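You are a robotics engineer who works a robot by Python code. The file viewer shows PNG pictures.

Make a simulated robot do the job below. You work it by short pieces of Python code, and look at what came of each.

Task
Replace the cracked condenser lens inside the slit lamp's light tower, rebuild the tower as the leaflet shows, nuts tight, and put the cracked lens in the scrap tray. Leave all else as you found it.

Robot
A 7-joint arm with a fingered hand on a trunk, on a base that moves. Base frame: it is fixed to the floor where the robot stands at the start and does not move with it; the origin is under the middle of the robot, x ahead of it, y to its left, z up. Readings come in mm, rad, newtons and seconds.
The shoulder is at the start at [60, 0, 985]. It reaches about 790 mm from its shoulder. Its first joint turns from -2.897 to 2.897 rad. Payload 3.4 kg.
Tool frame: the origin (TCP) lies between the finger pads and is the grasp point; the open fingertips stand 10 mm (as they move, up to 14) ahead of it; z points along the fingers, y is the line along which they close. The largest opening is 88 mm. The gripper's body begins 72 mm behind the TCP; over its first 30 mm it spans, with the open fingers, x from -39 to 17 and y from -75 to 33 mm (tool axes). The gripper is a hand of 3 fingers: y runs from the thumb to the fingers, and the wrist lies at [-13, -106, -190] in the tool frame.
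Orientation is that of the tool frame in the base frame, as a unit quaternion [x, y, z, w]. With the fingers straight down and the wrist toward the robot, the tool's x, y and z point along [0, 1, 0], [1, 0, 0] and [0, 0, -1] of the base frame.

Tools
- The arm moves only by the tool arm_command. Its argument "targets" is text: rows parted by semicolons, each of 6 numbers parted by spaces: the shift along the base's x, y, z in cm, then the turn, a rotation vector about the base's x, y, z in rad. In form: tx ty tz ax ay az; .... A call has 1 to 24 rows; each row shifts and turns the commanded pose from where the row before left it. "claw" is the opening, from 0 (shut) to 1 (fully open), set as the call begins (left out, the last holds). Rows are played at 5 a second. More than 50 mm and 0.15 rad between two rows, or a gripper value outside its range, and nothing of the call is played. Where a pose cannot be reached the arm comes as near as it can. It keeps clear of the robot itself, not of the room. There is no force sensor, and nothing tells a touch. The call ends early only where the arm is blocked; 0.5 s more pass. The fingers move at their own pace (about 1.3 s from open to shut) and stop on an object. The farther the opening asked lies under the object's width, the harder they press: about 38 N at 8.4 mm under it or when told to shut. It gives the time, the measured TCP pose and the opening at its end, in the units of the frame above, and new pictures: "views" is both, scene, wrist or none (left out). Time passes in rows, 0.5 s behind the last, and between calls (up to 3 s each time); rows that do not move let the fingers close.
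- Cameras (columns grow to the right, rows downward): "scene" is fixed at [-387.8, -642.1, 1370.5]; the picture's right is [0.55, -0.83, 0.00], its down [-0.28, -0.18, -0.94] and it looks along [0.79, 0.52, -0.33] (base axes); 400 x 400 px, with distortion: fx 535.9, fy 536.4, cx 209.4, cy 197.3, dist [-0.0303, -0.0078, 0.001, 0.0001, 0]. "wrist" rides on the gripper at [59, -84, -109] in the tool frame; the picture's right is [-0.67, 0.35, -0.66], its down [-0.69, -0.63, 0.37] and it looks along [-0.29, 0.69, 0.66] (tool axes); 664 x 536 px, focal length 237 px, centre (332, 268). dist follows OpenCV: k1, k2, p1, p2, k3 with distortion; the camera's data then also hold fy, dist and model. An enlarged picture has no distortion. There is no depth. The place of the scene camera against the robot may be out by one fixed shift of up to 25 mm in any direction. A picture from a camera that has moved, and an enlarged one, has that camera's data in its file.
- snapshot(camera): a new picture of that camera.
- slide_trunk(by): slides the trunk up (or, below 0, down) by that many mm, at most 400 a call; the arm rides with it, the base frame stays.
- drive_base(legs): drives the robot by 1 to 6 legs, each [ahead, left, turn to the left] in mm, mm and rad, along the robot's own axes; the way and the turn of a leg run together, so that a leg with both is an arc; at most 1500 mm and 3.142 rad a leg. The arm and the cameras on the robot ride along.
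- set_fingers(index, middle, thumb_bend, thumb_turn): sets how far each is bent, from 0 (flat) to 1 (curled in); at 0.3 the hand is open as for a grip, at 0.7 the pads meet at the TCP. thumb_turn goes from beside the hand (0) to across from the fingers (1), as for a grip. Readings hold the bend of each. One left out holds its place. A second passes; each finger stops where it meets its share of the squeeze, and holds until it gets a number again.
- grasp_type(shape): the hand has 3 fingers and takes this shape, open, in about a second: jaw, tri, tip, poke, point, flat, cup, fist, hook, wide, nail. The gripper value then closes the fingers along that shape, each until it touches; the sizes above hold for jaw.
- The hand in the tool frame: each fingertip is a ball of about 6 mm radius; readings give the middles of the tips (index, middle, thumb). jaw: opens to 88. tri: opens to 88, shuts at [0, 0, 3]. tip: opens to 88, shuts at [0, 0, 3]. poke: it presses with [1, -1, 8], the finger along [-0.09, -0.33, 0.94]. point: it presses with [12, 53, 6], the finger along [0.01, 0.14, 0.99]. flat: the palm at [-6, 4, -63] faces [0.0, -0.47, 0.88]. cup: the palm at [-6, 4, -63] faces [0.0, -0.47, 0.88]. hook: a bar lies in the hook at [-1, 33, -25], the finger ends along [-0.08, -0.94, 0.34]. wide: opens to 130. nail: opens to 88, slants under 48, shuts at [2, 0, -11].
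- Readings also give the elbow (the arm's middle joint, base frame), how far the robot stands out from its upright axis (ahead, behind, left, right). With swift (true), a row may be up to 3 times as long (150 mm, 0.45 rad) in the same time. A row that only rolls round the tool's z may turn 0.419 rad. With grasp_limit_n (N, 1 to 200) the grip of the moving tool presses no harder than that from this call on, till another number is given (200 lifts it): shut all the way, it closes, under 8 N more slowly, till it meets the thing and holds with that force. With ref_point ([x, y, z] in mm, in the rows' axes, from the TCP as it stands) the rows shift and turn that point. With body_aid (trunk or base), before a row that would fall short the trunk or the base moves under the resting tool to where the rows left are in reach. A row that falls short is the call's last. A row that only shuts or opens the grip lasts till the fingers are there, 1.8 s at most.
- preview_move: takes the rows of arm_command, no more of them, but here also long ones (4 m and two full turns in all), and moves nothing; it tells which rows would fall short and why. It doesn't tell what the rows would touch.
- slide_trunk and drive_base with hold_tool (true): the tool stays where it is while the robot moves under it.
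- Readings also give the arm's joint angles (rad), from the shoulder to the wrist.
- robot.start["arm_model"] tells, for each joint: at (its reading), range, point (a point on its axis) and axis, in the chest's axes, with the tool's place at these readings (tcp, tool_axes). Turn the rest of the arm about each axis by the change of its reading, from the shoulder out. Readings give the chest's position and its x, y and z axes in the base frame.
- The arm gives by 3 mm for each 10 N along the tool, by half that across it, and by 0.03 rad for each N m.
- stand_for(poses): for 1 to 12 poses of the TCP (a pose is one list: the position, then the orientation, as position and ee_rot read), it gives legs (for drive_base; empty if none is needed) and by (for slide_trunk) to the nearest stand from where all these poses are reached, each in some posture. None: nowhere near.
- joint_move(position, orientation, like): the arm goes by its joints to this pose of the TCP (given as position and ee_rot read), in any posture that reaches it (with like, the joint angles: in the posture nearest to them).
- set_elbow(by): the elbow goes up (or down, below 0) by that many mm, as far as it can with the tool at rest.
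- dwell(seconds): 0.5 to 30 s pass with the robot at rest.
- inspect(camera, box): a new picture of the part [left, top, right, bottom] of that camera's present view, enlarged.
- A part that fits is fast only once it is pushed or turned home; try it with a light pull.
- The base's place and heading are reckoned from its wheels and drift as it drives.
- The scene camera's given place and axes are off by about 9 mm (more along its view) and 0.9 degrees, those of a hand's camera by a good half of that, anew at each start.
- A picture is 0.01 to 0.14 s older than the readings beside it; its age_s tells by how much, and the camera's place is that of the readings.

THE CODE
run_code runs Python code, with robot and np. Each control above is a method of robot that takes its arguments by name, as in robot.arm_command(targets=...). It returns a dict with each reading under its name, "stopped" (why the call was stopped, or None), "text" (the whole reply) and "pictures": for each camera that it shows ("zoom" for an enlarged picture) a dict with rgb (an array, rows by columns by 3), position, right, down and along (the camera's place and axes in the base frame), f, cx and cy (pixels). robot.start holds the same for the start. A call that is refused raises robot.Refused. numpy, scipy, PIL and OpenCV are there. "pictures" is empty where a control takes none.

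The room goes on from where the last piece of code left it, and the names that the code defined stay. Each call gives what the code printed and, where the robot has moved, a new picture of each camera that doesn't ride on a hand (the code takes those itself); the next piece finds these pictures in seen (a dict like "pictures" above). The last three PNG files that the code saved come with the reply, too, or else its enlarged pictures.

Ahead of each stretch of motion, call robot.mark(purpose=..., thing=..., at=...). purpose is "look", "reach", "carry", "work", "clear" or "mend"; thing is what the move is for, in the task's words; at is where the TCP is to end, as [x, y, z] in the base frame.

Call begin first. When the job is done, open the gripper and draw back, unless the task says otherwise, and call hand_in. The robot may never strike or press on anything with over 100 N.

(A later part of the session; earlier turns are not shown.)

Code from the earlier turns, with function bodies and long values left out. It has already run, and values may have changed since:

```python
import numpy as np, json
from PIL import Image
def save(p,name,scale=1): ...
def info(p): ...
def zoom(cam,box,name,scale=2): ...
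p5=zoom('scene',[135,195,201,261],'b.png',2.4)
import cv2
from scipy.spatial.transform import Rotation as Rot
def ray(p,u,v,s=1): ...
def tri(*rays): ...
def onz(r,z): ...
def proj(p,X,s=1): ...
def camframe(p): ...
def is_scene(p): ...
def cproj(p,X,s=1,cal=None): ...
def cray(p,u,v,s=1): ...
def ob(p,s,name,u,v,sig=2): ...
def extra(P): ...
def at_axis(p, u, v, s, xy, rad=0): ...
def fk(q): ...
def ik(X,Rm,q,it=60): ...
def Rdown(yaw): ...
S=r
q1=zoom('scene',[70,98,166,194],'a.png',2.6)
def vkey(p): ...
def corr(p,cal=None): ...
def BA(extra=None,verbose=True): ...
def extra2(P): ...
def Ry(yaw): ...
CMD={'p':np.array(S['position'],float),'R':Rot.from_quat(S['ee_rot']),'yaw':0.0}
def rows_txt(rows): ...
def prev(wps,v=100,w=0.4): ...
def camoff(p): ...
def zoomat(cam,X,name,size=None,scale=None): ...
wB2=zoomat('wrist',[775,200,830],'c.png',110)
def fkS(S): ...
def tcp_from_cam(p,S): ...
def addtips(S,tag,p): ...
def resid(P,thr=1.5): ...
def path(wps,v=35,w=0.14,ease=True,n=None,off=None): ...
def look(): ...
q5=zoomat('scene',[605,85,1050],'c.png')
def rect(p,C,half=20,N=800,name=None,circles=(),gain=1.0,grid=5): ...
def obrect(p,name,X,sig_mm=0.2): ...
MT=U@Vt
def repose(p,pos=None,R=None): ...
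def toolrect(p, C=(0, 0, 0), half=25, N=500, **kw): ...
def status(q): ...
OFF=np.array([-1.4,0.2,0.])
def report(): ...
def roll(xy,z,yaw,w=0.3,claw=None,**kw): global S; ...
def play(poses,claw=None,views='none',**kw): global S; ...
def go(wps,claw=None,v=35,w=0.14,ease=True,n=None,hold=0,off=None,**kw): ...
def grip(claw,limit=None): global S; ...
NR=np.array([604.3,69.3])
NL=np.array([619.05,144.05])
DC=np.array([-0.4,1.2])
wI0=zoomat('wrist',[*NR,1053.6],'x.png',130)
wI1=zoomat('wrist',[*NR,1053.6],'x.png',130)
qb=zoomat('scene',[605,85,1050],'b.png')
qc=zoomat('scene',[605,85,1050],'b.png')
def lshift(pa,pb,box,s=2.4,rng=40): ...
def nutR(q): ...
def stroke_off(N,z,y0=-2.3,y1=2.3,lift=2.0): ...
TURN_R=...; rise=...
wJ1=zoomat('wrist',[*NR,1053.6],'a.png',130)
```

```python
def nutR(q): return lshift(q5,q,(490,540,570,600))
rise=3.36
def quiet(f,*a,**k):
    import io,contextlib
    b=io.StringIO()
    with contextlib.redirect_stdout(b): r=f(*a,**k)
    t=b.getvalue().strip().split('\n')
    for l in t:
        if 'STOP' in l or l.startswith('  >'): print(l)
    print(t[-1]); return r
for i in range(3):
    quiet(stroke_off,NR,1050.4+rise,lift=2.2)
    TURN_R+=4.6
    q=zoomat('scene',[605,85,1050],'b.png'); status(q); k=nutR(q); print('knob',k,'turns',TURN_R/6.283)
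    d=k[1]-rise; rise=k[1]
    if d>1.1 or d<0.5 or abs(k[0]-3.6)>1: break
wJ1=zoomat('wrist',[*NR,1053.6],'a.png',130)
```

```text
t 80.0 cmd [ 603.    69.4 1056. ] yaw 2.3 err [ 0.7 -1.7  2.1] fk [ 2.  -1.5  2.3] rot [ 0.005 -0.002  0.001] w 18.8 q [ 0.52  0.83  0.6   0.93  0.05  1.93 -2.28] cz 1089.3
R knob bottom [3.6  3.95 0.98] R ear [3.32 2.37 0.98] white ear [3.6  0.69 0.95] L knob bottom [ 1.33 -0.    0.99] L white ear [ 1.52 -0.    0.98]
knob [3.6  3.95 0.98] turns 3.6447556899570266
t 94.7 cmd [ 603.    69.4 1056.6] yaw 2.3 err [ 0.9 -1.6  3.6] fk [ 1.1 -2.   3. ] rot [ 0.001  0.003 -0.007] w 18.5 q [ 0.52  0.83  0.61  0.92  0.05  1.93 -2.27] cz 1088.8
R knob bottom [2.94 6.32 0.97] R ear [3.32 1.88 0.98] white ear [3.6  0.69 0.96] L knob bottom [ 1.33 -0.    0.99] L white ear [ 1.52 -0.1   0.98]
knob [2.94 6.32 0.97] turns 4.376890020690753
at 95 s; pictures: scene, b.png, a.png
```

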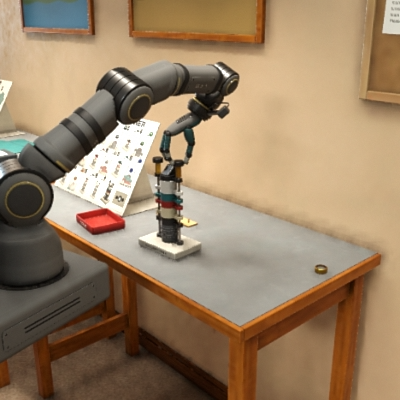

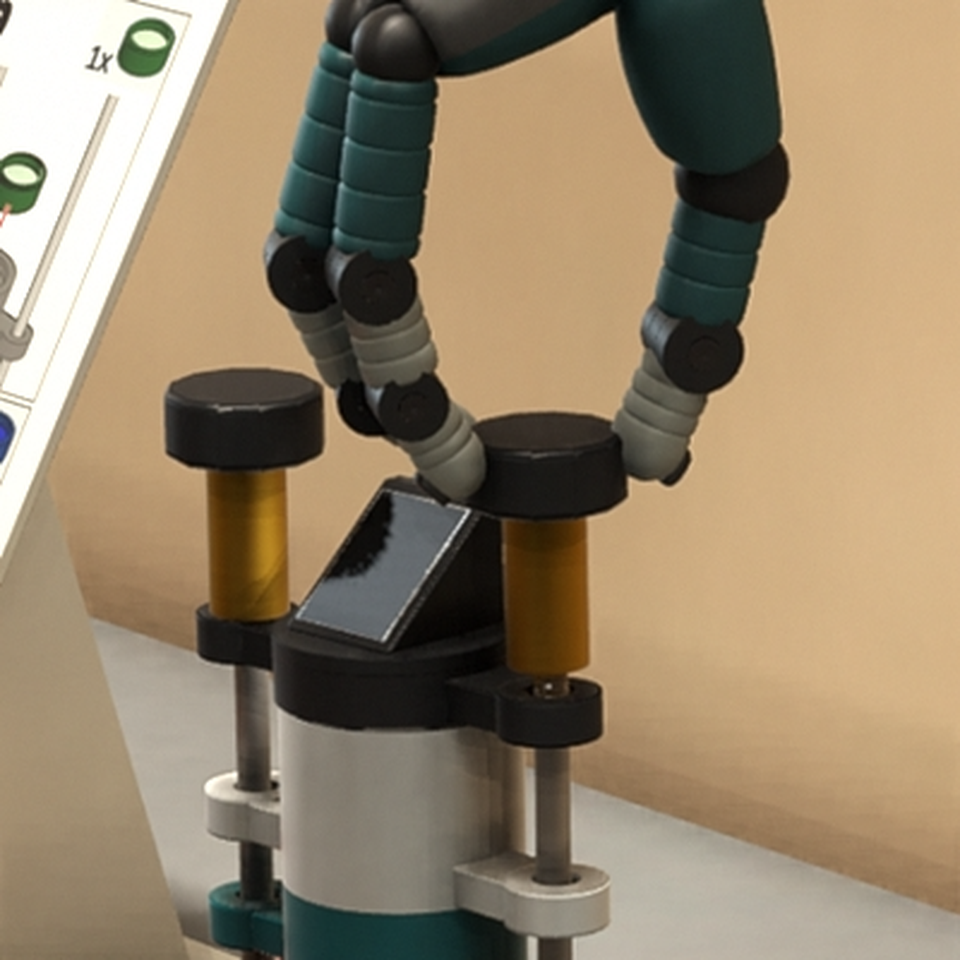

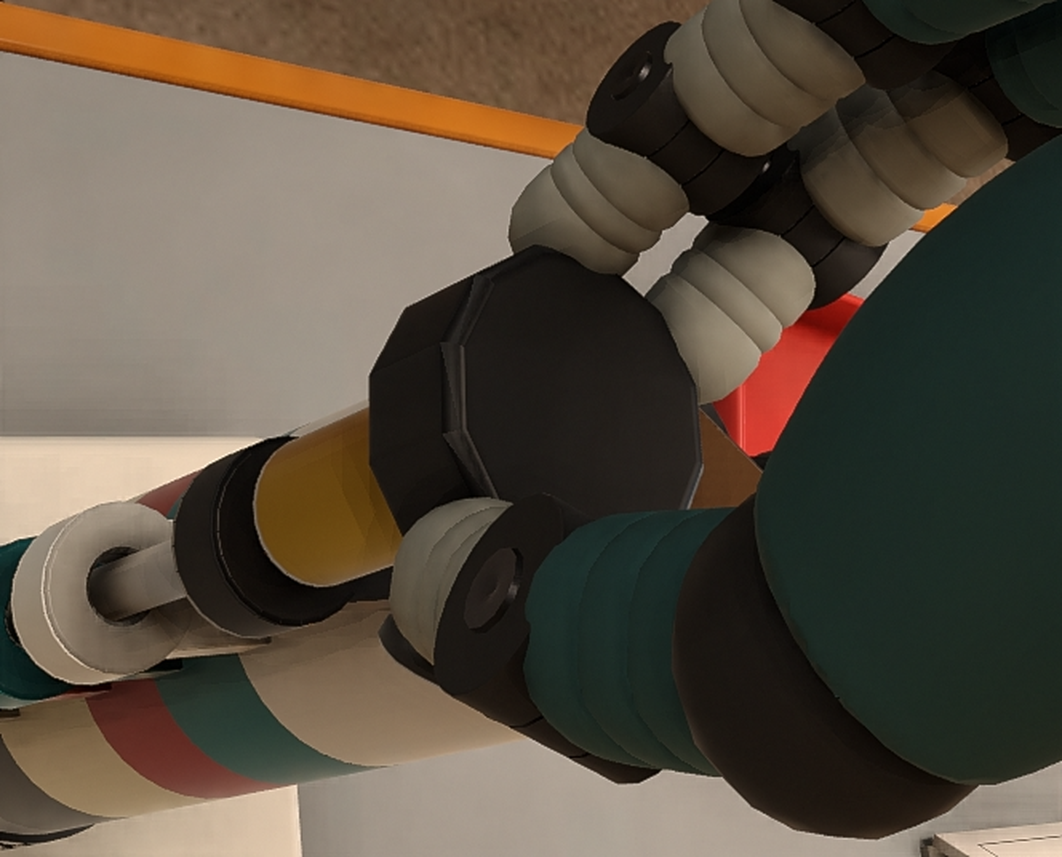

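```python
robot.mark(purpose='carry',thing='right nut to its peg',at=[773,160,868])
go([(*(NR+DC),1066,2.3)],v=5)
q=zoomat('scene',[605,85,1050],'x.png'); k=nutR(q); print(k)
if k[1]>13:
    go([(*(NR+DC),1092,2.3)],v=12)
qd=zoomat('scene',[605,85,1050],'b.png'); status(qd)
wK=look(); save(wK,'c.png',1.5); wK=repose(wK)
wK1=repose(zoomat('wrist',[*NR,1060],'a.png',150))
```

```text
t 96.1 cmd [ 603.    69.4 1066. ] yaw 2.3 err [-0.8 -0.5  5. ] fk [ 1. -2.  4.] rot [ 0.003 -0.001 -0.007] w 18.7 q [ 0.51  0.83  0.61  0.9   0.05  1.96 -2.26] cz 1088.8
[ 3.03 15.11  0.97]
t 97.0 cmd [ 603.    69.4 1092. ] yaw 2.3 err [-1.8 -0.6 -3.5] fk [ 0.4 -1.7 -4. ] rot [ 0.004  0.001 -0.007] w 18.7 q [ 0.53  0.84  0.69  0.83  0.01  2.02 -2.21] cz 1088.8
  > out of reach, approached as far as the arm can: row 3 (row 3: joint 6 at its end (1 is at the shoulder); short by 9.0 mm and 0.0 rad)
R knob bottom [ 2.65 15.8   0.5 ] R ear [3.32 1.98 0.97] white ear [3.6  0.79 0.96] L knob bottom [ 1.33 -0.    0.99] L white ear [ 1.52 -0.    0.98]
tcp by cam - cmd [-0.7  1.2 -3.6] fk - cmd [ 0.4 -1.7 -4. ]
at 97 s; pictures: scene, b.png, c.png, a.png
```

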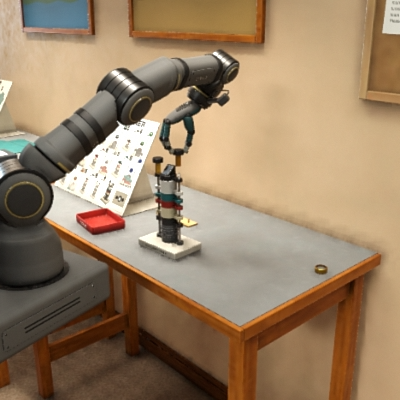

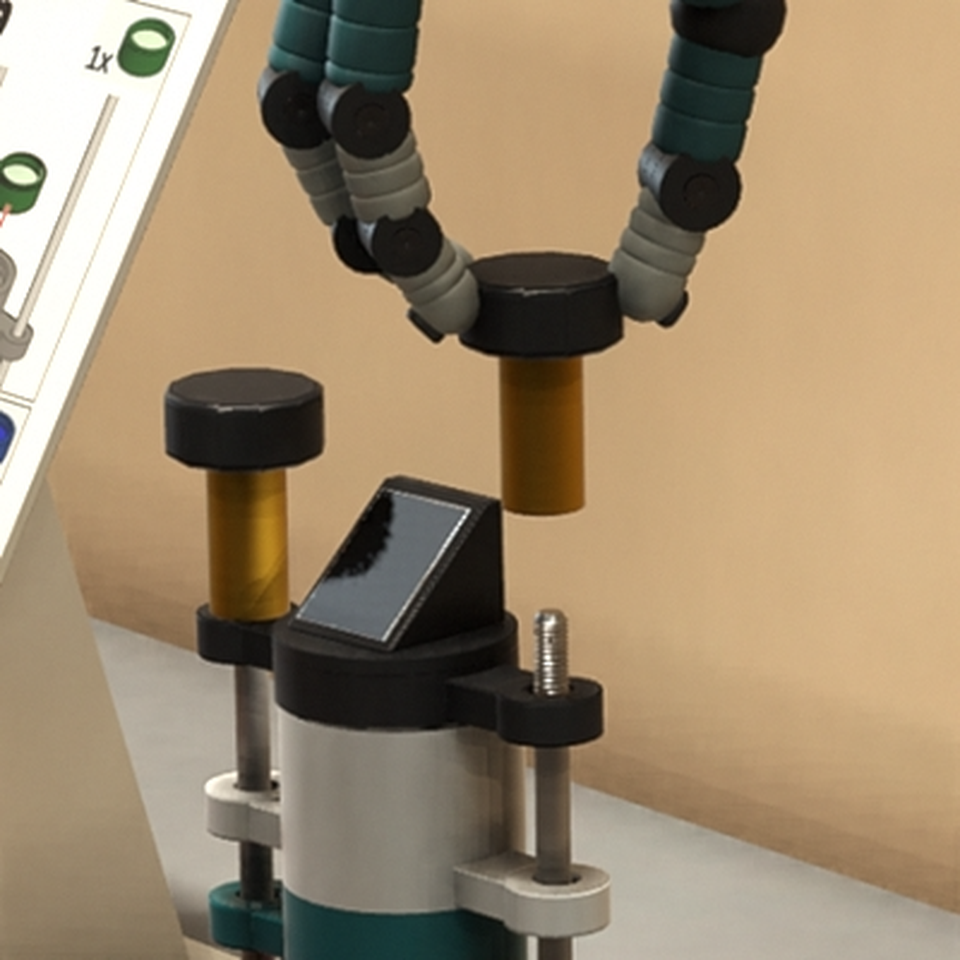

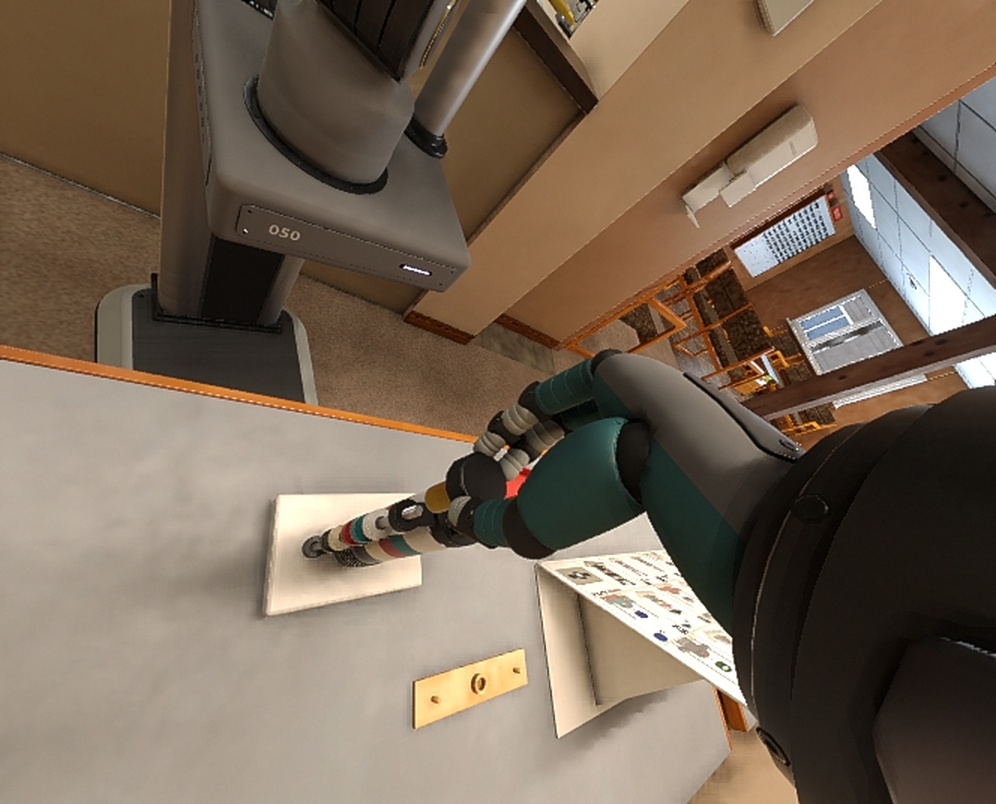

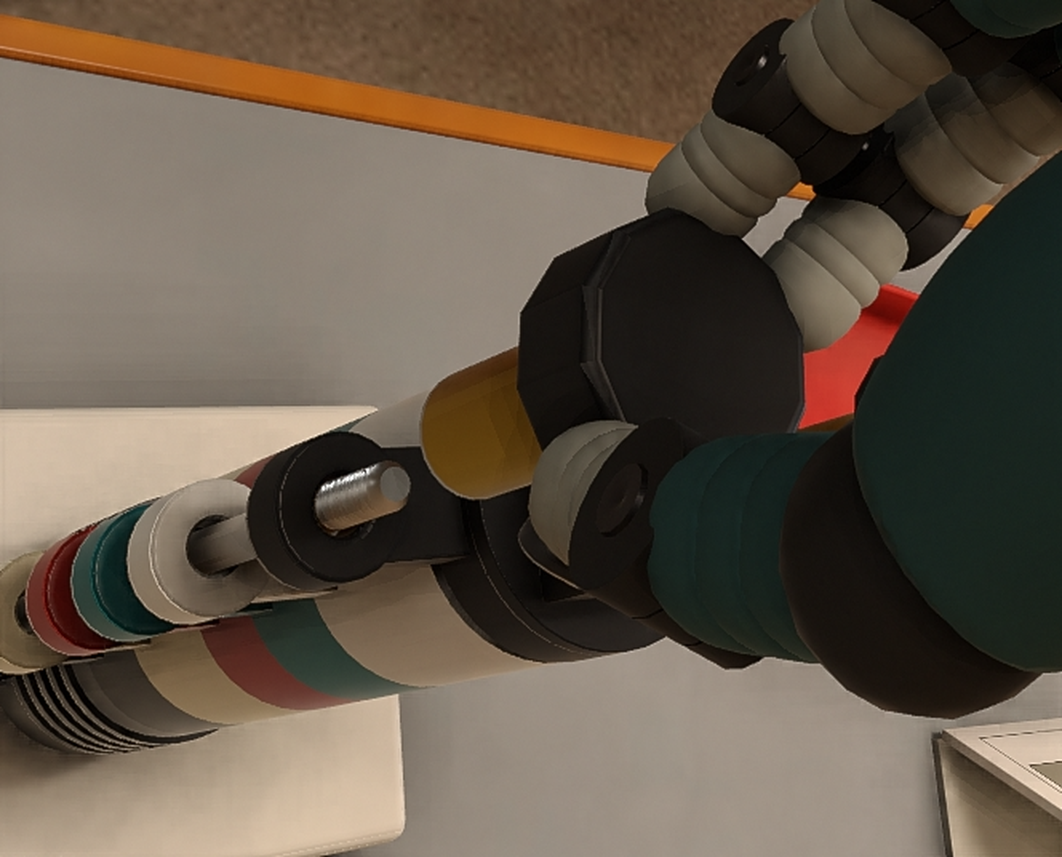

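```python
FKB=np.array([0.95,-0.35,0.0])
def est(cam=None):
    e=0.65*(fkS(S)-FKB)+0.35*np.array(S['position'])
    if cam is not None: e=0.72*e+0.28*tcp_from_cam(cam,S)
    return e
def rebase(k=1.0):
    cam=robot.snapshot(camera='wrist')['pictures']['wrist']
    d=est(cam)-CMD['p']; CMD['p']=CMD['p']+k*d; print('rebase',d.round(1),'->',CMD['p'].round(1)); return cam
rebase()
def wz(X,name='x.png',size=110,scale=1.6):
    p0=repose(robot.snapshot(camera='wrist')['pictures']['wrist'],R=Rot.from_quat(S['ee_rot']))
    u,v=cproj(p0,X); h=size/2; h2=h*536/664; u=min(max(u,h),664-h); v=min(max(v,h2),536-h2)
    p=zoom('wrist',[int(round(b)) for b in (u-h,v-h2,u+h,v+h2)],name,scale)
    return camfix(p)
def camfix(p):
    # orientation: mean of the camera's and the tool's readings; place: the running estimate
    Rc=Rot.from_matrix(camframe(p)[1].T@MT); Rq=Rot.from_quat(S['ee_rot'])
    Rm=Rot.from_rotvec(0.35*(Rq*Rc.inv()).as_rotvec())*Rc
    return repose(p,R=Rm)
wK1=camfix(zoom('wrist',[245,295,375,400],'x.png'))
wK2=wz([785,205,830],'a.png',110)
print('rod tip',at_axis(qd,550,614,2.4,NR),'ear top',at_axis(qd,551,690,2.4,NR))
print('knob top',at_axis(qd,541,271,2.4,NR),'sleeve bottom',at_axis(qd,543,505,2.4,NR),'knob bottom',at_axis(qd,542,357,2.4,NR,13.5))
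print('left knob top',at_axis(qd,244,387,2.4,NL))
zt=at_axis(qd,541,271,2.4,NR)[0][2]; zb=at_axis(qd,543,505,2.4,NR)[0][2]
print('knob top over TCP',zt-CMD['p'][2],'bottom',zb-CMD['p'][2])
Image.fromarray(np.hstack([toolrect(wK1,(0,0,zt-CMD['p'][2]),20,gain=2,circles=[12.3]),toolrect(wK1,(0,0,zb-CMD['p'][2]),20,gain=2,circles=[6.5])])).save('b.png')
rect(wK1,[*NR,at_axis(qd,550,614,2.4,NR)[0][2]],10,500,'c.png',circles=[2.2]);
```

```text
rebase [-0.9 -0.5 -3.8] -> [ 602.1   69.  1088.2]
rod tip (array([ 604.1,   69.5, 1028.8]), 0.3) ear top (array([ 604.2,   69.5, 1015.7]), 0.3)
knob top (array([ 603.7,   70.1, 1086.9]), 1.0) sleeve bottom (array([ 603.6,   70.3, 1047.4]), 1.2) knob bottom (array([ 592.8,   62.2, 1075.9]), 1.0)
left knob top (array([ 619. ,  144.2, 1053.8]), 0.1)
knob top over TCP -1.337664954677166 bottom -40.837664954677166
at 97 s; pictures: a.png, b.png, c.png
```

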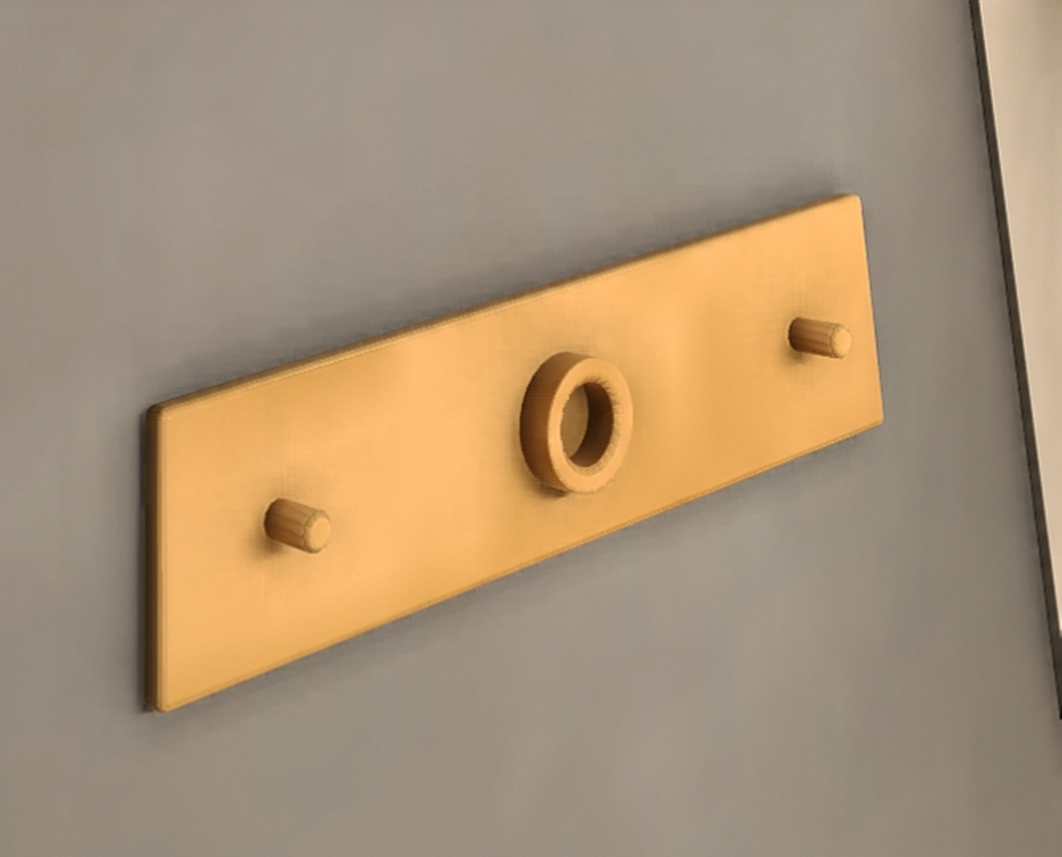

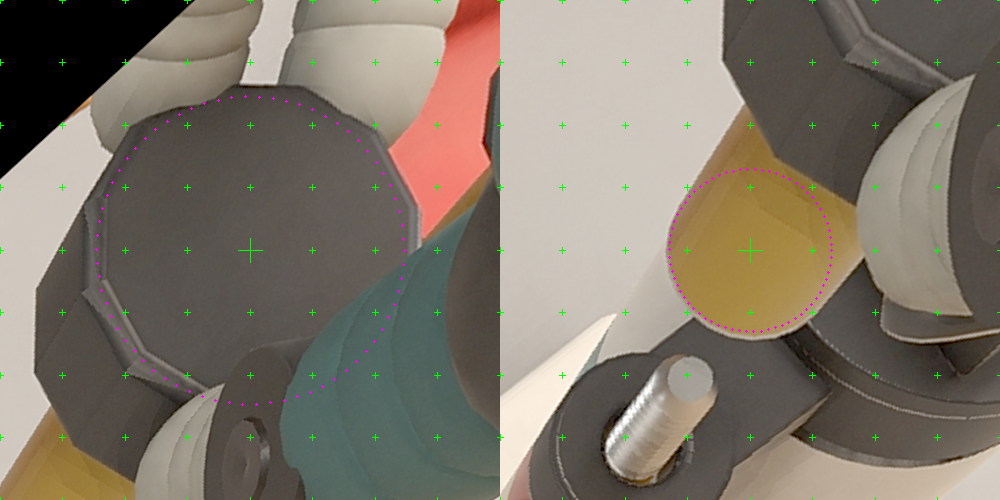

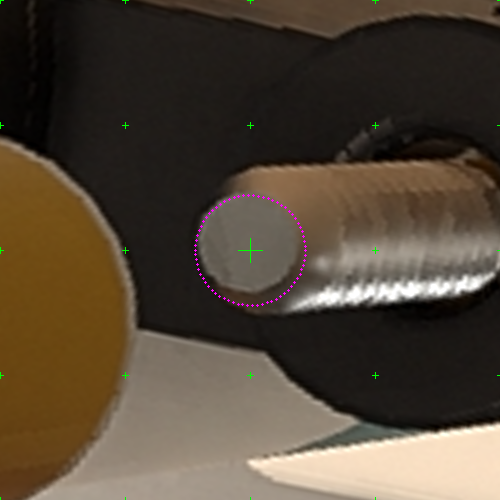

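```python
print(tri(cray(wK2,319,532,1.6),cray(wB2,399,396,1.6),cray(p5,778,342,2.4)))
for z in (840.6,):
    print(onz(cray(wK2,319,532,1.6),z),onz(cray(wK2,841,341,1.6),z),onz(cray(wB2,399,396,1.6),z),onz(cray(p5,778,342,2.4),z))
print('peg foot',at_axis(p5,777,398,2.4,(772.9,159.5)), at_axis(p5,778,342,2.4,(772.9,159.5)), 'edges',at_axis(p5,766,370,2.4,(772.9,159.5))[1],at_axis(p5,790,370,2.4,(772.9,159.5))[1])
print('leaflet corner',onz(cray(wK,535,562,1.5),822),onz(cray(wK,558,738,1.5),822))
prev([(680,60,1088,1.2),(755,120,1020,0.2),(773,159.5,890,-0.2),(773,159.5,868,-0.2)],w=0.3)
```

```text
(array([773.2, 159.4, 840.4]), [0.5, 0.1, 0.4])
[773.3 158.7 840.6] [800.5 264.4 840.6] [772.9 159.5 840.6] [772.9 159.7 840.6]
peg foot (array([772.7, 159.8, 828.9]), 0.4) (array([772.8, 159.6, 840.6]), 0.1) edges 2.5 -2.2
leaflet corner [708.6 359.7 822. ] [898.  312.6 822. ]
9 every row is in reach
fingertips at the last pose, as now bent (base frame): [[790.0, 163.0, 863.0], [786.0, 149.0, 864.0], [756.0, 165.0, 864.0]]
at 97 s; pictures: scene
```

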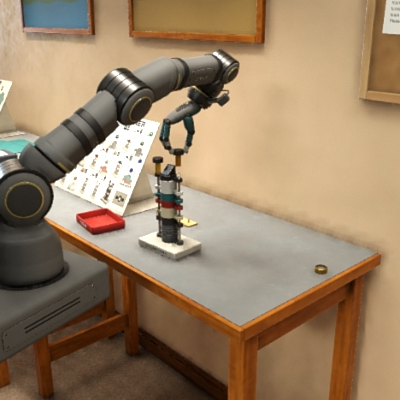

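```python
PR=np.array([773.0,159.4]); PL=np.array([800.2,265.2])
def armpts(q,chest=None):
    chest=np.array(S['chest position']) if chest is None else chest
    X,Rm,_,J=fk(q); return chest+J[3][1],chest+J[5][1],chest+X,Rm
def segd(a,b,p):
    t=np.clip((p-a)@(b-a)/((b-a)@(b-a)),0,1); return np.linalg.norm(a+t*(b-a)-p)
def tower_pts(leftnut=True,rightnut=False):
    C=(NR+NL)/2; T=[(np.r_[NR,z],3) for z in range(850,1030,10)]+[(np.r_[NL,z],3) for z in range(850,1030,10)]+[(np.r_[NR,1029],3),(np.r_[NL,1029],3)]
    T+=[(np.r_[C,z],20) for z in range(850,1030,10)]
    if leftnut: T+=[(np.r_[NL,1048],15)]
    if rightnut: T+=[(np.r_[NR,1048],15)]
    return T
def leaf_pts():
    a=np.array([708.6,359.7,822]); t=tri(cray(q1,976,273,2.6),(a,np.array([0.97*0.42,-0.24*0.42,0.907])))[0]
    return [(a+(t-a)*s,3) for s in np.linspace(0,1,15)]+[(t+(np.array([898,312.6,822])-t)*s,3) for s in np.linspace(0,1,15)]
def clearance(q,T):
    e,w_,x,Rm=armpts(q); fl=x+Rm@np.array([-13,-52,-118]); cam=x+Rm@np.array([59,-84,-115])
    return dict(fore=round(min(segd(e,w_,p)-r-42 for p,r in T)),wrist=round(min(np.linalg.norm(w_-p)-r-58 for p,r in T)),hand=round(min(segd(w_,fl,p)-r-42 for p,r in T)),cam=round(min(segd(cam,fl,p)-r-24 for p,r in T)),elbow=e.round(0))
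def simulate(wps,T,q=None,show=True):
    q=np.array(S['joint angles'] if q is None else q); ch=np.array(S['chest position']); worst={}
    for Qk in path(wps,15,0.1,False):
        q,ok=ik(Qk[:3]-ch+FKB,Rdown(Qk[3]),q); c=clearance(q,T)
        if not ok: print('no ik at',Qk.round(1)); break
        for k in('fore','wrist','hand','cam'): worst[k]=min(worst.get(k,999),c[k])
    print(worst,'end elbow',c['elbow'],q.round(2)); return q
print(leaf_pts()[14])
for y in (0.8,0.95,1.05,1.15):
    print(y,end=' '); simulate([(660,75,1082,1.6),(745,135,1000,y),(*PR,930,y),(*PR,869,y)],tower_pts())
prev([(660,75,1082,1.6),(745,135,1000,1.05),(*PR,930,1.05),(*PR,869,1.05)],v=50,w=0.2)
```

```text
(array([ 838.3,  319.6, 1092.3]), 3)
0.8 {'fore': 19, 'wrist': 30, 'hand': 46, 'cam': 10} end elbow [ 420.   55. 1178.] [ 0.29  1.1   0.42  1.04  0.24  0.66 -1.13]
0.95 {'fore': 21, 'wrist': 45, 'hand': 60, 'cam': 19} end elbow [ 426.   55. 1160.] [ 0.29  1.18  0.45  0.9   0.23  0.81 -1.26]
1.05 {'fore': 19, 'wrist': 55, 'hand': 70, 'cam': 24} end elbow [ 430.   57. 1145.] [ 0.28  1.24  0.46  0.78  0.21  0.92 -1.33]
1.15 {'fore': 13, 'wrist': 65, 'hand': 79, 'cam': 29} end elbow [ 435.   63. 1124.] [ 0.25  1.32  0.47  0.63  0.19  1.05 -1.4 ]
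10 every row is in reach
fingertips at the last pose, as now bent (base frame): [[774.0, 176.0, 865.0], [787.0, 168.0, 866.0], [762.0, 145.0, 866.0]]
at 97 s; pictures: scene
```

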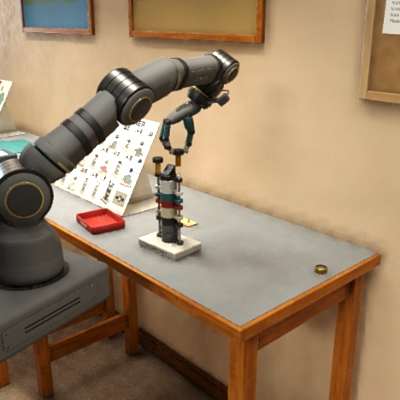

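```python
NOFF=np.array([-0.2,-0.3,0])
go([(650,70,1084,1.65),(745,130,1010,0.97),(*PR,945,0.95)],v=32,off=NOFF)
rebase()
print(clearance(np.array(S['joint angles']),tower_pts()),S['elbow'])
simulate([(*PR,869,0.95)],tower_pts())
zoom('scene',[90,70,250,230],'a.png',2.4);
```

```text
t 100.3 cmd [773.  159.8 945. ] yaw 0.95 err [ 1.4 -0.7 -1.6] fk [ 1.5 -1.4 -0.4] rot [-0.001  0.003 -0.006] w 18.6 q [ 0.29  1.05  0.45  0.87  0.21  0.94 -1.16] cz 1088.8
rebase [ 0.5 -0.6 -0.9] -> [773.5 159.1 944.1]
{'fore': 75, 'wrist': 83, 'hand': 83, 'cam': 24, 'elbow': array([ 415.,   58., 1192.])} [413.0, 59.8, 1192.8]
{'fore': 21, 'wrist': 45, 'hand': 60, 'cam': 22} end elbow [ 426.   53. 1160.] [ 0.3   1.18  0.46  0.9   0.21  0.81 -1.25]
at 100 s; pictures: scene, a.png
```

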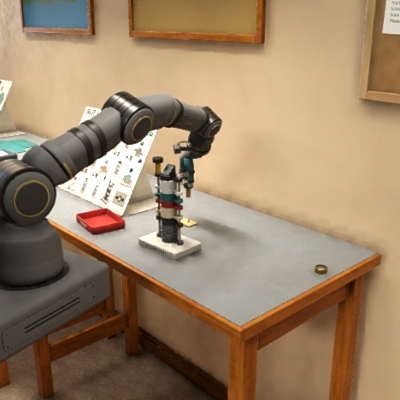

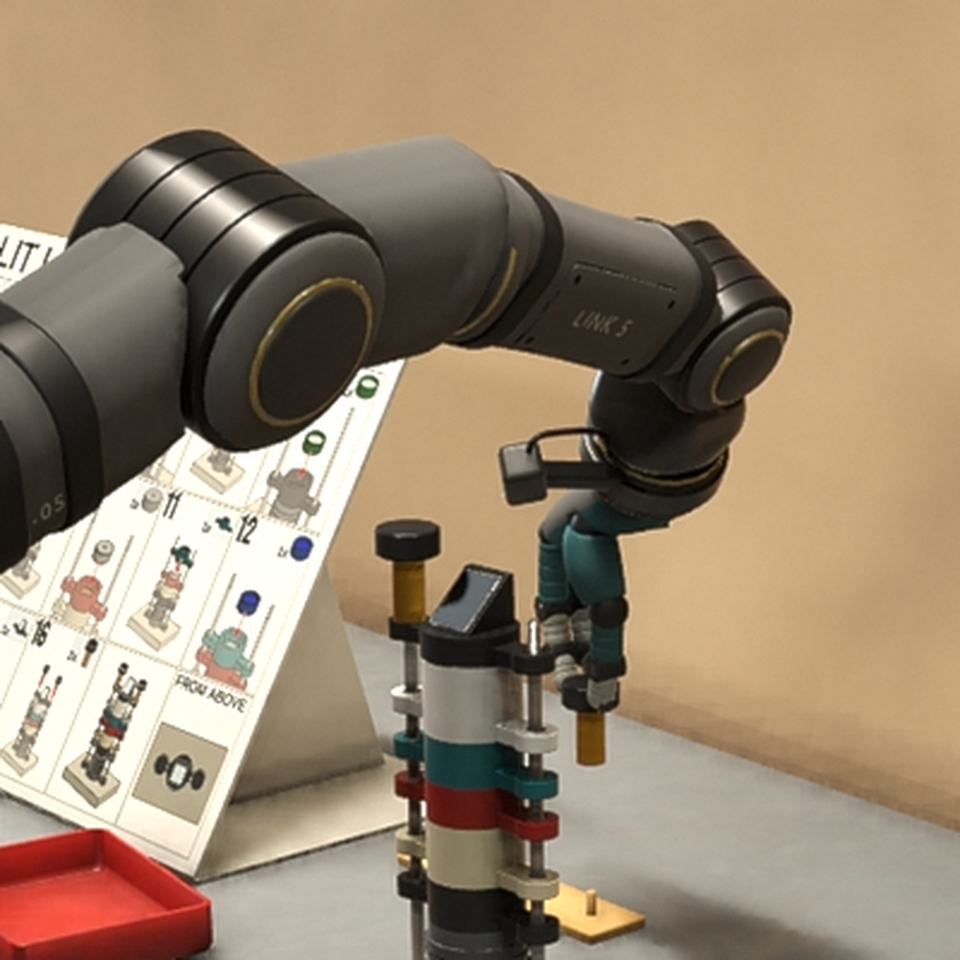

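```python
go([(*PR,886.5,0.95)],v=22,off=NOFF)
rebase()
print(clearance(np.array(S['joint angles']),tower_pts()))
qe=zoomat('scene',[*PR,860],'a.png')
wL=wz([*PR,850],'b.png',110)
zt=CMD['p'][2]-1.3; zb=CMD['p'][2]-40.8
Image.fromarray(np.hstack([rect(wL,[*PR,840.6],12.5,500,circles=[2.4]),rect(wL,[*PR,zb],12.5,500,circles=[6.75])])).save('c.png')
```

```text
t 101.3 cmd [773.  159.8 886.5] yaw 0.95 err [ 1.7 -0.4  0.5] fk [ 1.7  0.4 -0.1] rot [ 0.001  0.002 -0.006] w 19.0 q [ 0.29  1.15  0.46  0.89  0.21  0.84 -1.22] cz 1088.8
rebase [ 1.3  0.9 -0.1] -> [774.3 160.6 886.4]
{'fore': 34, 'wrist': 53, 'hand': 67, 'cam': 25, 'elbow': array([ 424.,   55., 1166.])}
at 101 s; pictures: scene, a.png, b.png, c.png
```

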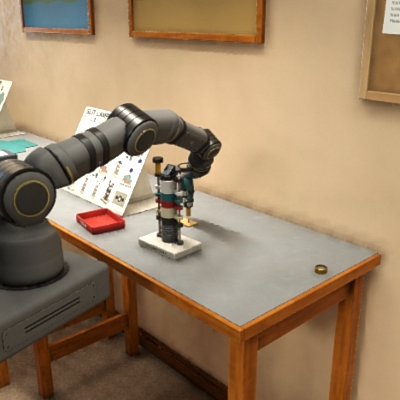

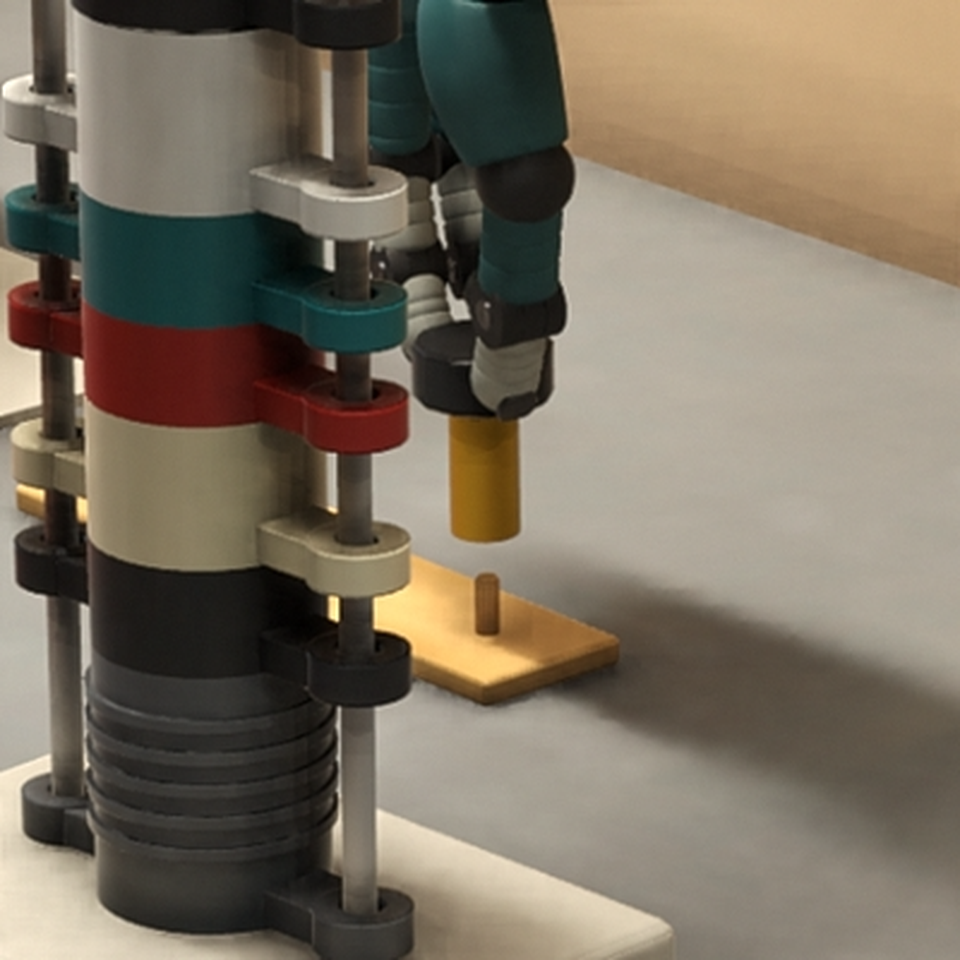

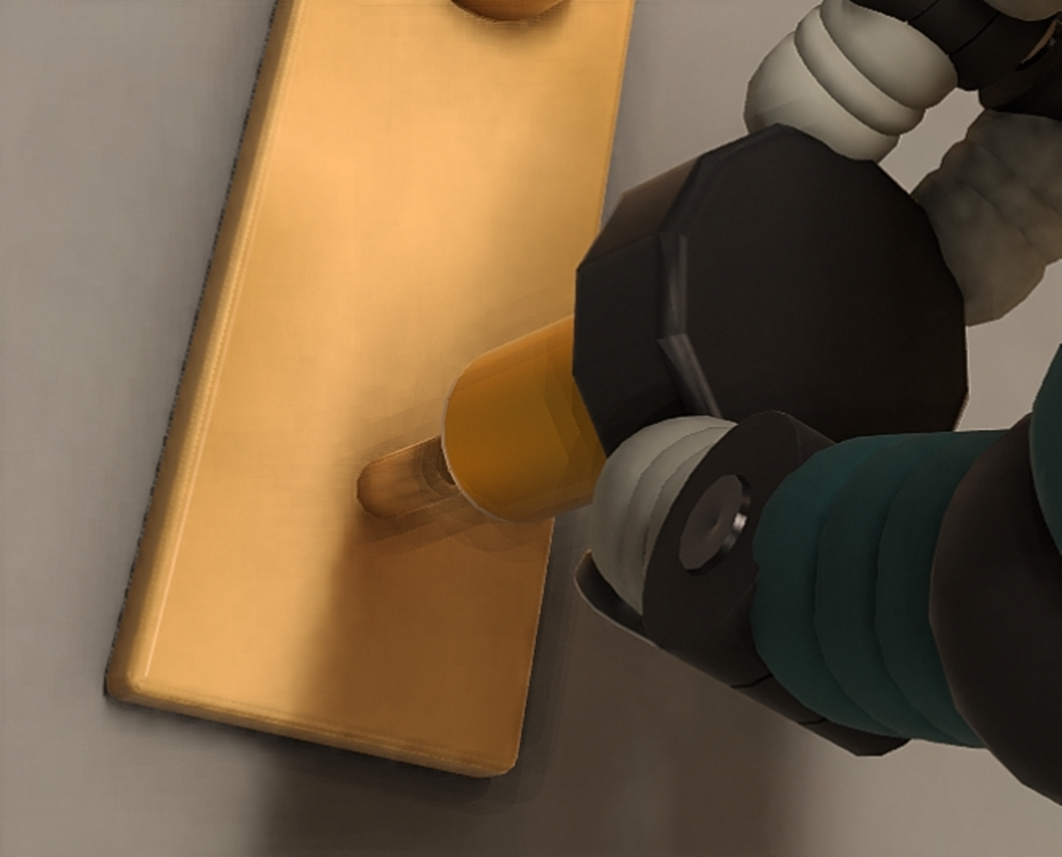

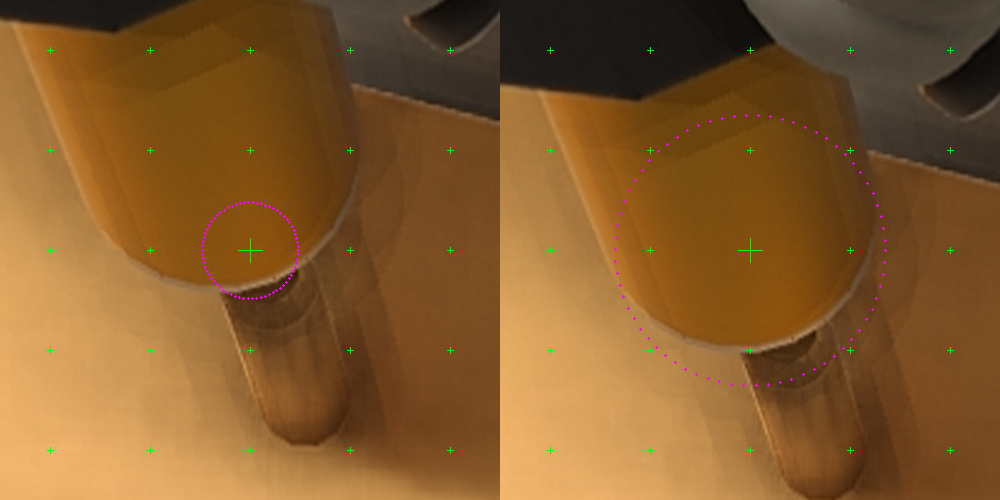

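```python
print('sleeve bottom',at_axis(qe,486,531,2.4,PR+[1.3,0.8]),'front',at_axis(qe,486,542,2.4,PR+[1.3,0.8],6.75),'knob bottom',at_axis(qe,484,418,2.4,PR+[1.3,0.8],13.5))
print('peg top',at_axis(qe,486.5,577,2.4,PR),'foot front',at_axis(qe,487,635,2.4,PR,2.4))
print('plate corner wL',tri(cray(wL,510,762,1.6),cray(p5,908,410,2.4),cray(wK2,165,705,1.6),cray(wB2,650,354,1.6)))
print('plate corner wL',tri(cray(wL,510,762,1.6),cray(p5,908,410,2.4)))
print('plate corner2',tri(cray(wL,128,682,1.6),cray(p5,777,453,2.4)), tri(cray(wK2,160,412,1.6),cray(p5,777,453,2.4),cray(wB2,606,571,1.6)))
print(S['position'],fkS(S),S['chest axes'],S['ee_rot'])
save(qe,'x.png'); im=Image.fromarray(qe['rgb']).crop((160,160,250,290)).resize((810,1170),Image.BICUBIC); im.save('a.png')
```

```text
sleeve bottom (array([774. , 160.6, 849.1]), 0.5) front (array([768.4, 156.8, 849.3]), 0.6) knob bottom (array([762.8, 153.1, 877.4]), 0.8)
peg top (array([772.8, 159.7, 840.1]), 0.4) foot front (array([770.8, 158.3, 828.8]), 0.4)
plate corner wL (array([784.8, 136.7, 827.4]), [0.5, 0.2, 0.5, 0.2])
plate corner wL (array([784.1, 136.5, 827.6]), [0.1, 0.1])
plate corner2 (array([750.7, 144.7, 827.7]), [0.1, 0.1]) (array([752.1, 145.2, 827. ]), [0.4, 0.3, 0.2])
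[774.7, 159.4, 887.0] [774.7 160.2 886.4] [[1.0, 0.0005, -0.0002], [-0.0005, 1.0, -0.0004], [0.0002, 0.0004, 1.0]] [0.308, 0.951, 0.0, -0.001]
at 101 s; pictures: x.png, a.png
```

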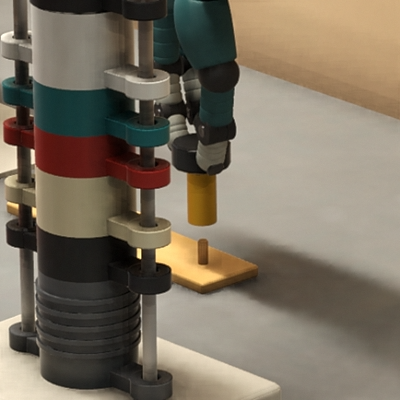

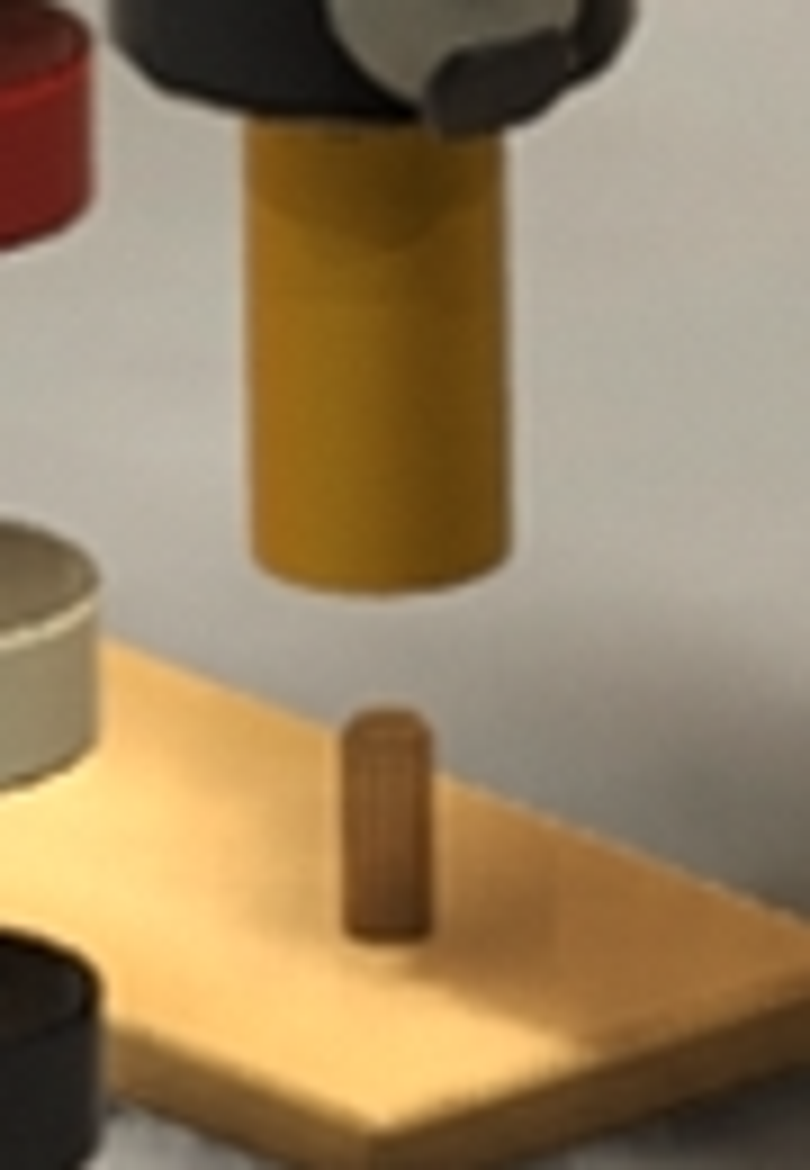

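```python
def here(off=None):
    off=OFF if off is None else off
    return CMD['p']+CMD['R'].apply(off)
def rel(d,dyaw=0,off=None,**kw):
    return go([(*(here(off)+np.array(d)),CMD['yaw']+dyaw)],off=off,**kw)
wL_pose=(CMD['p'].copy(),CMD['R'])
h=here(NOFF)
go([(*(h+[0.4,0.35,-5]),0.95),(*(h+[0.4,0.35,-14]),0.95)],v=4,ease=False,off=NOFF)
qf=zoomat('scene',[*PR,860],'a.png')
wM=wz([*PR,850],'b.png',110)
print(lshift(qe,qf,(440,380,540,470)))
```

```text
t 102.5 cmd [774.7 161.  872.4] yaw 0.95 err [0.2 0.2 0.9] fk [-0.5 -0.1 -0.4] rot [ 0.001  0.002 -0.006] w 19.0 q [ 0.29  1.18  0.46  0.88  0.21  0.82 -1.24] cz 1088.8
[  0.19 -10.85   1.  ]
at 102 s; pictures: scene, a.png, b.png
```

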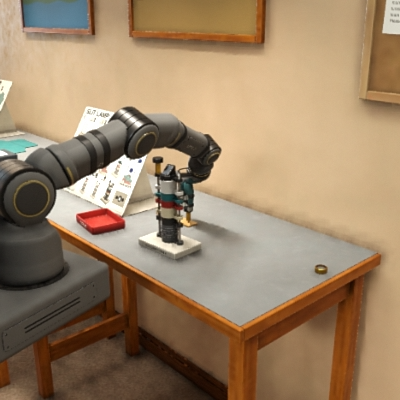

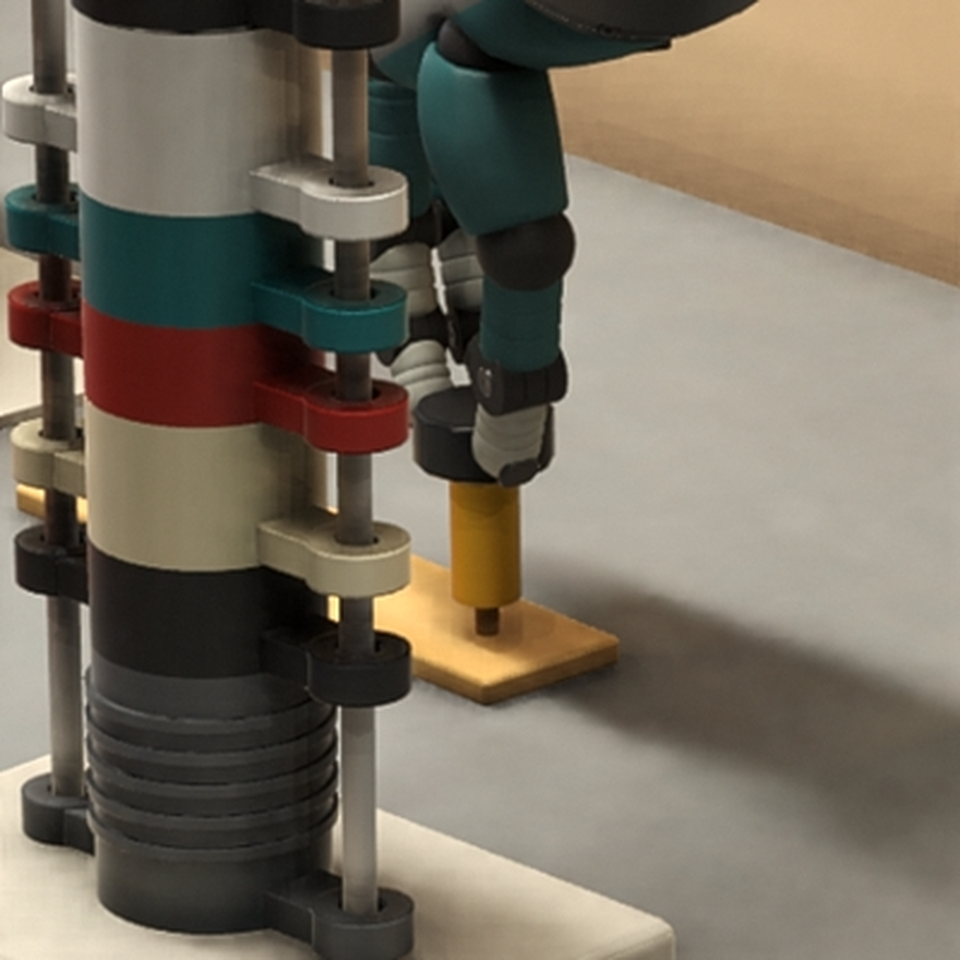

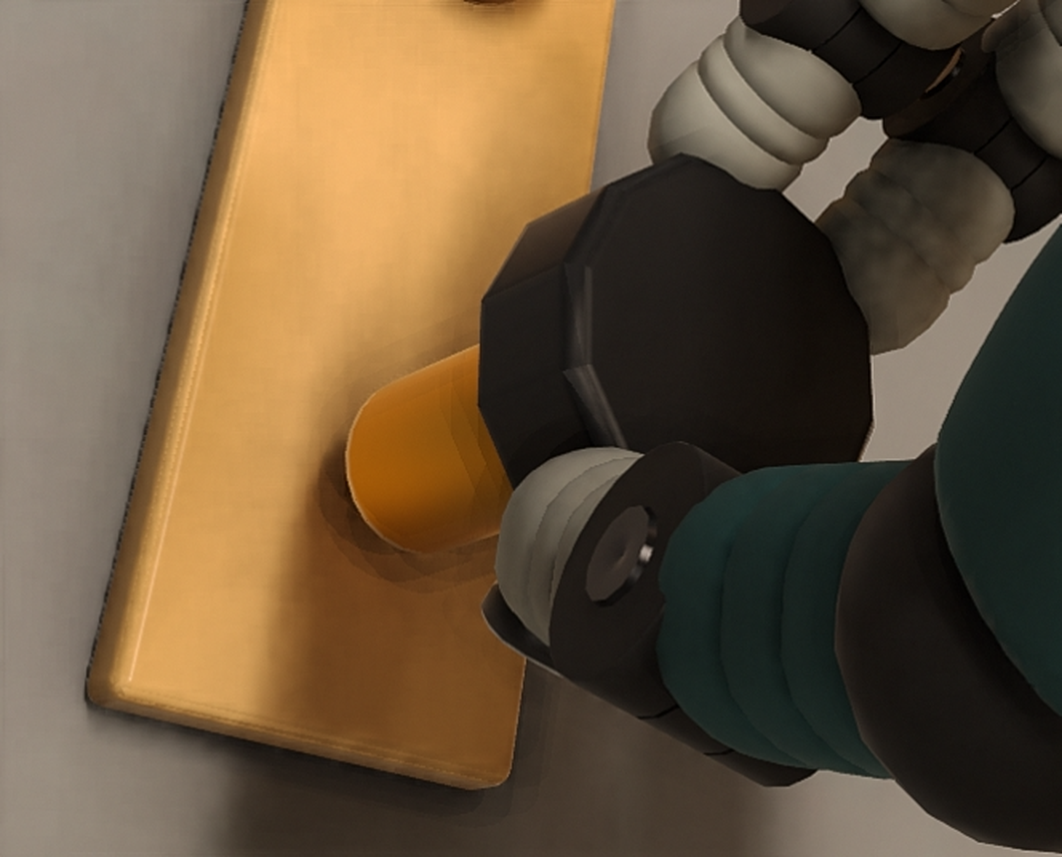

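```python
rel([0,0,-6.8],v=4,ease=False)
robot.mark(purpose='clear',thing='right nut on its peg',at=[*PR,940])
grip(0.45)
qg=zoomat('scene',[*PR,860],'a.png')
wN=wz([*PR,860],'b.png',110)
rebase()
PEGR_TCP=CMD['p'].copy()
Image.fromarray(toolrect(wN,(0,0,1.5),20,700,gain=2,circles=[12.3])).save('c.png')
wp=[(*PR,945,0.95),(750,150,1030,0.8),(690,148,1082,0.0),(*NL,1085,-1.6),(*(NL+DC),1070,-2.3)]
simulate(wp,tower_pts()); prev(wp,v=60,w=0.3)
```

```text
t 103.1 cmd [774.7 161.  865.6] yaw 0.95 err [-2.1 -0.6 -0.1] fk [-1.2 -0.4  0.5] rot [ 0.001  0.002 -0.006] w 19.0 q [ 0.29  1.19  0.46  0.89  0.21  0.81 -1.24] cz 1088.8
t 104.5 cmd [774.7 161.  865.6] yaw 0.95 err [-2.2 -0.7 -0.1] fk [-1.2 -0.4  0.5] rot [-0.001  0.003 -0.006] w 37.4 q [ 0.29  1.19  0.46  0.89  0.21  0.81 -1.24] cz 1088.8
   tips [[5.4, 25.1, 3.5], [-9.5, 25.6, 2.6], [0.2, -26.6, 2.6]]
rebase [-2.1 -0.  -0.3] -> [772.5 160.9 865.4]
{'fore': 30, 'wrist': 49, 'hand': 64, 'cam': 21} end elbow [ 374.  179. 1253.] [-0.37  0.77 -0.28  0.91 -0.23  1.97  2.38]
14 every row is in reach
fingertips at the last pose, as now bent (base frame): [[607.0, 122.0, 1067.0], [596.0, 132.0, 1068.0], [638.0, 164.0, 1068.0]]
at 105 s; pictures: scene, a.png, b.png, c.png
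```

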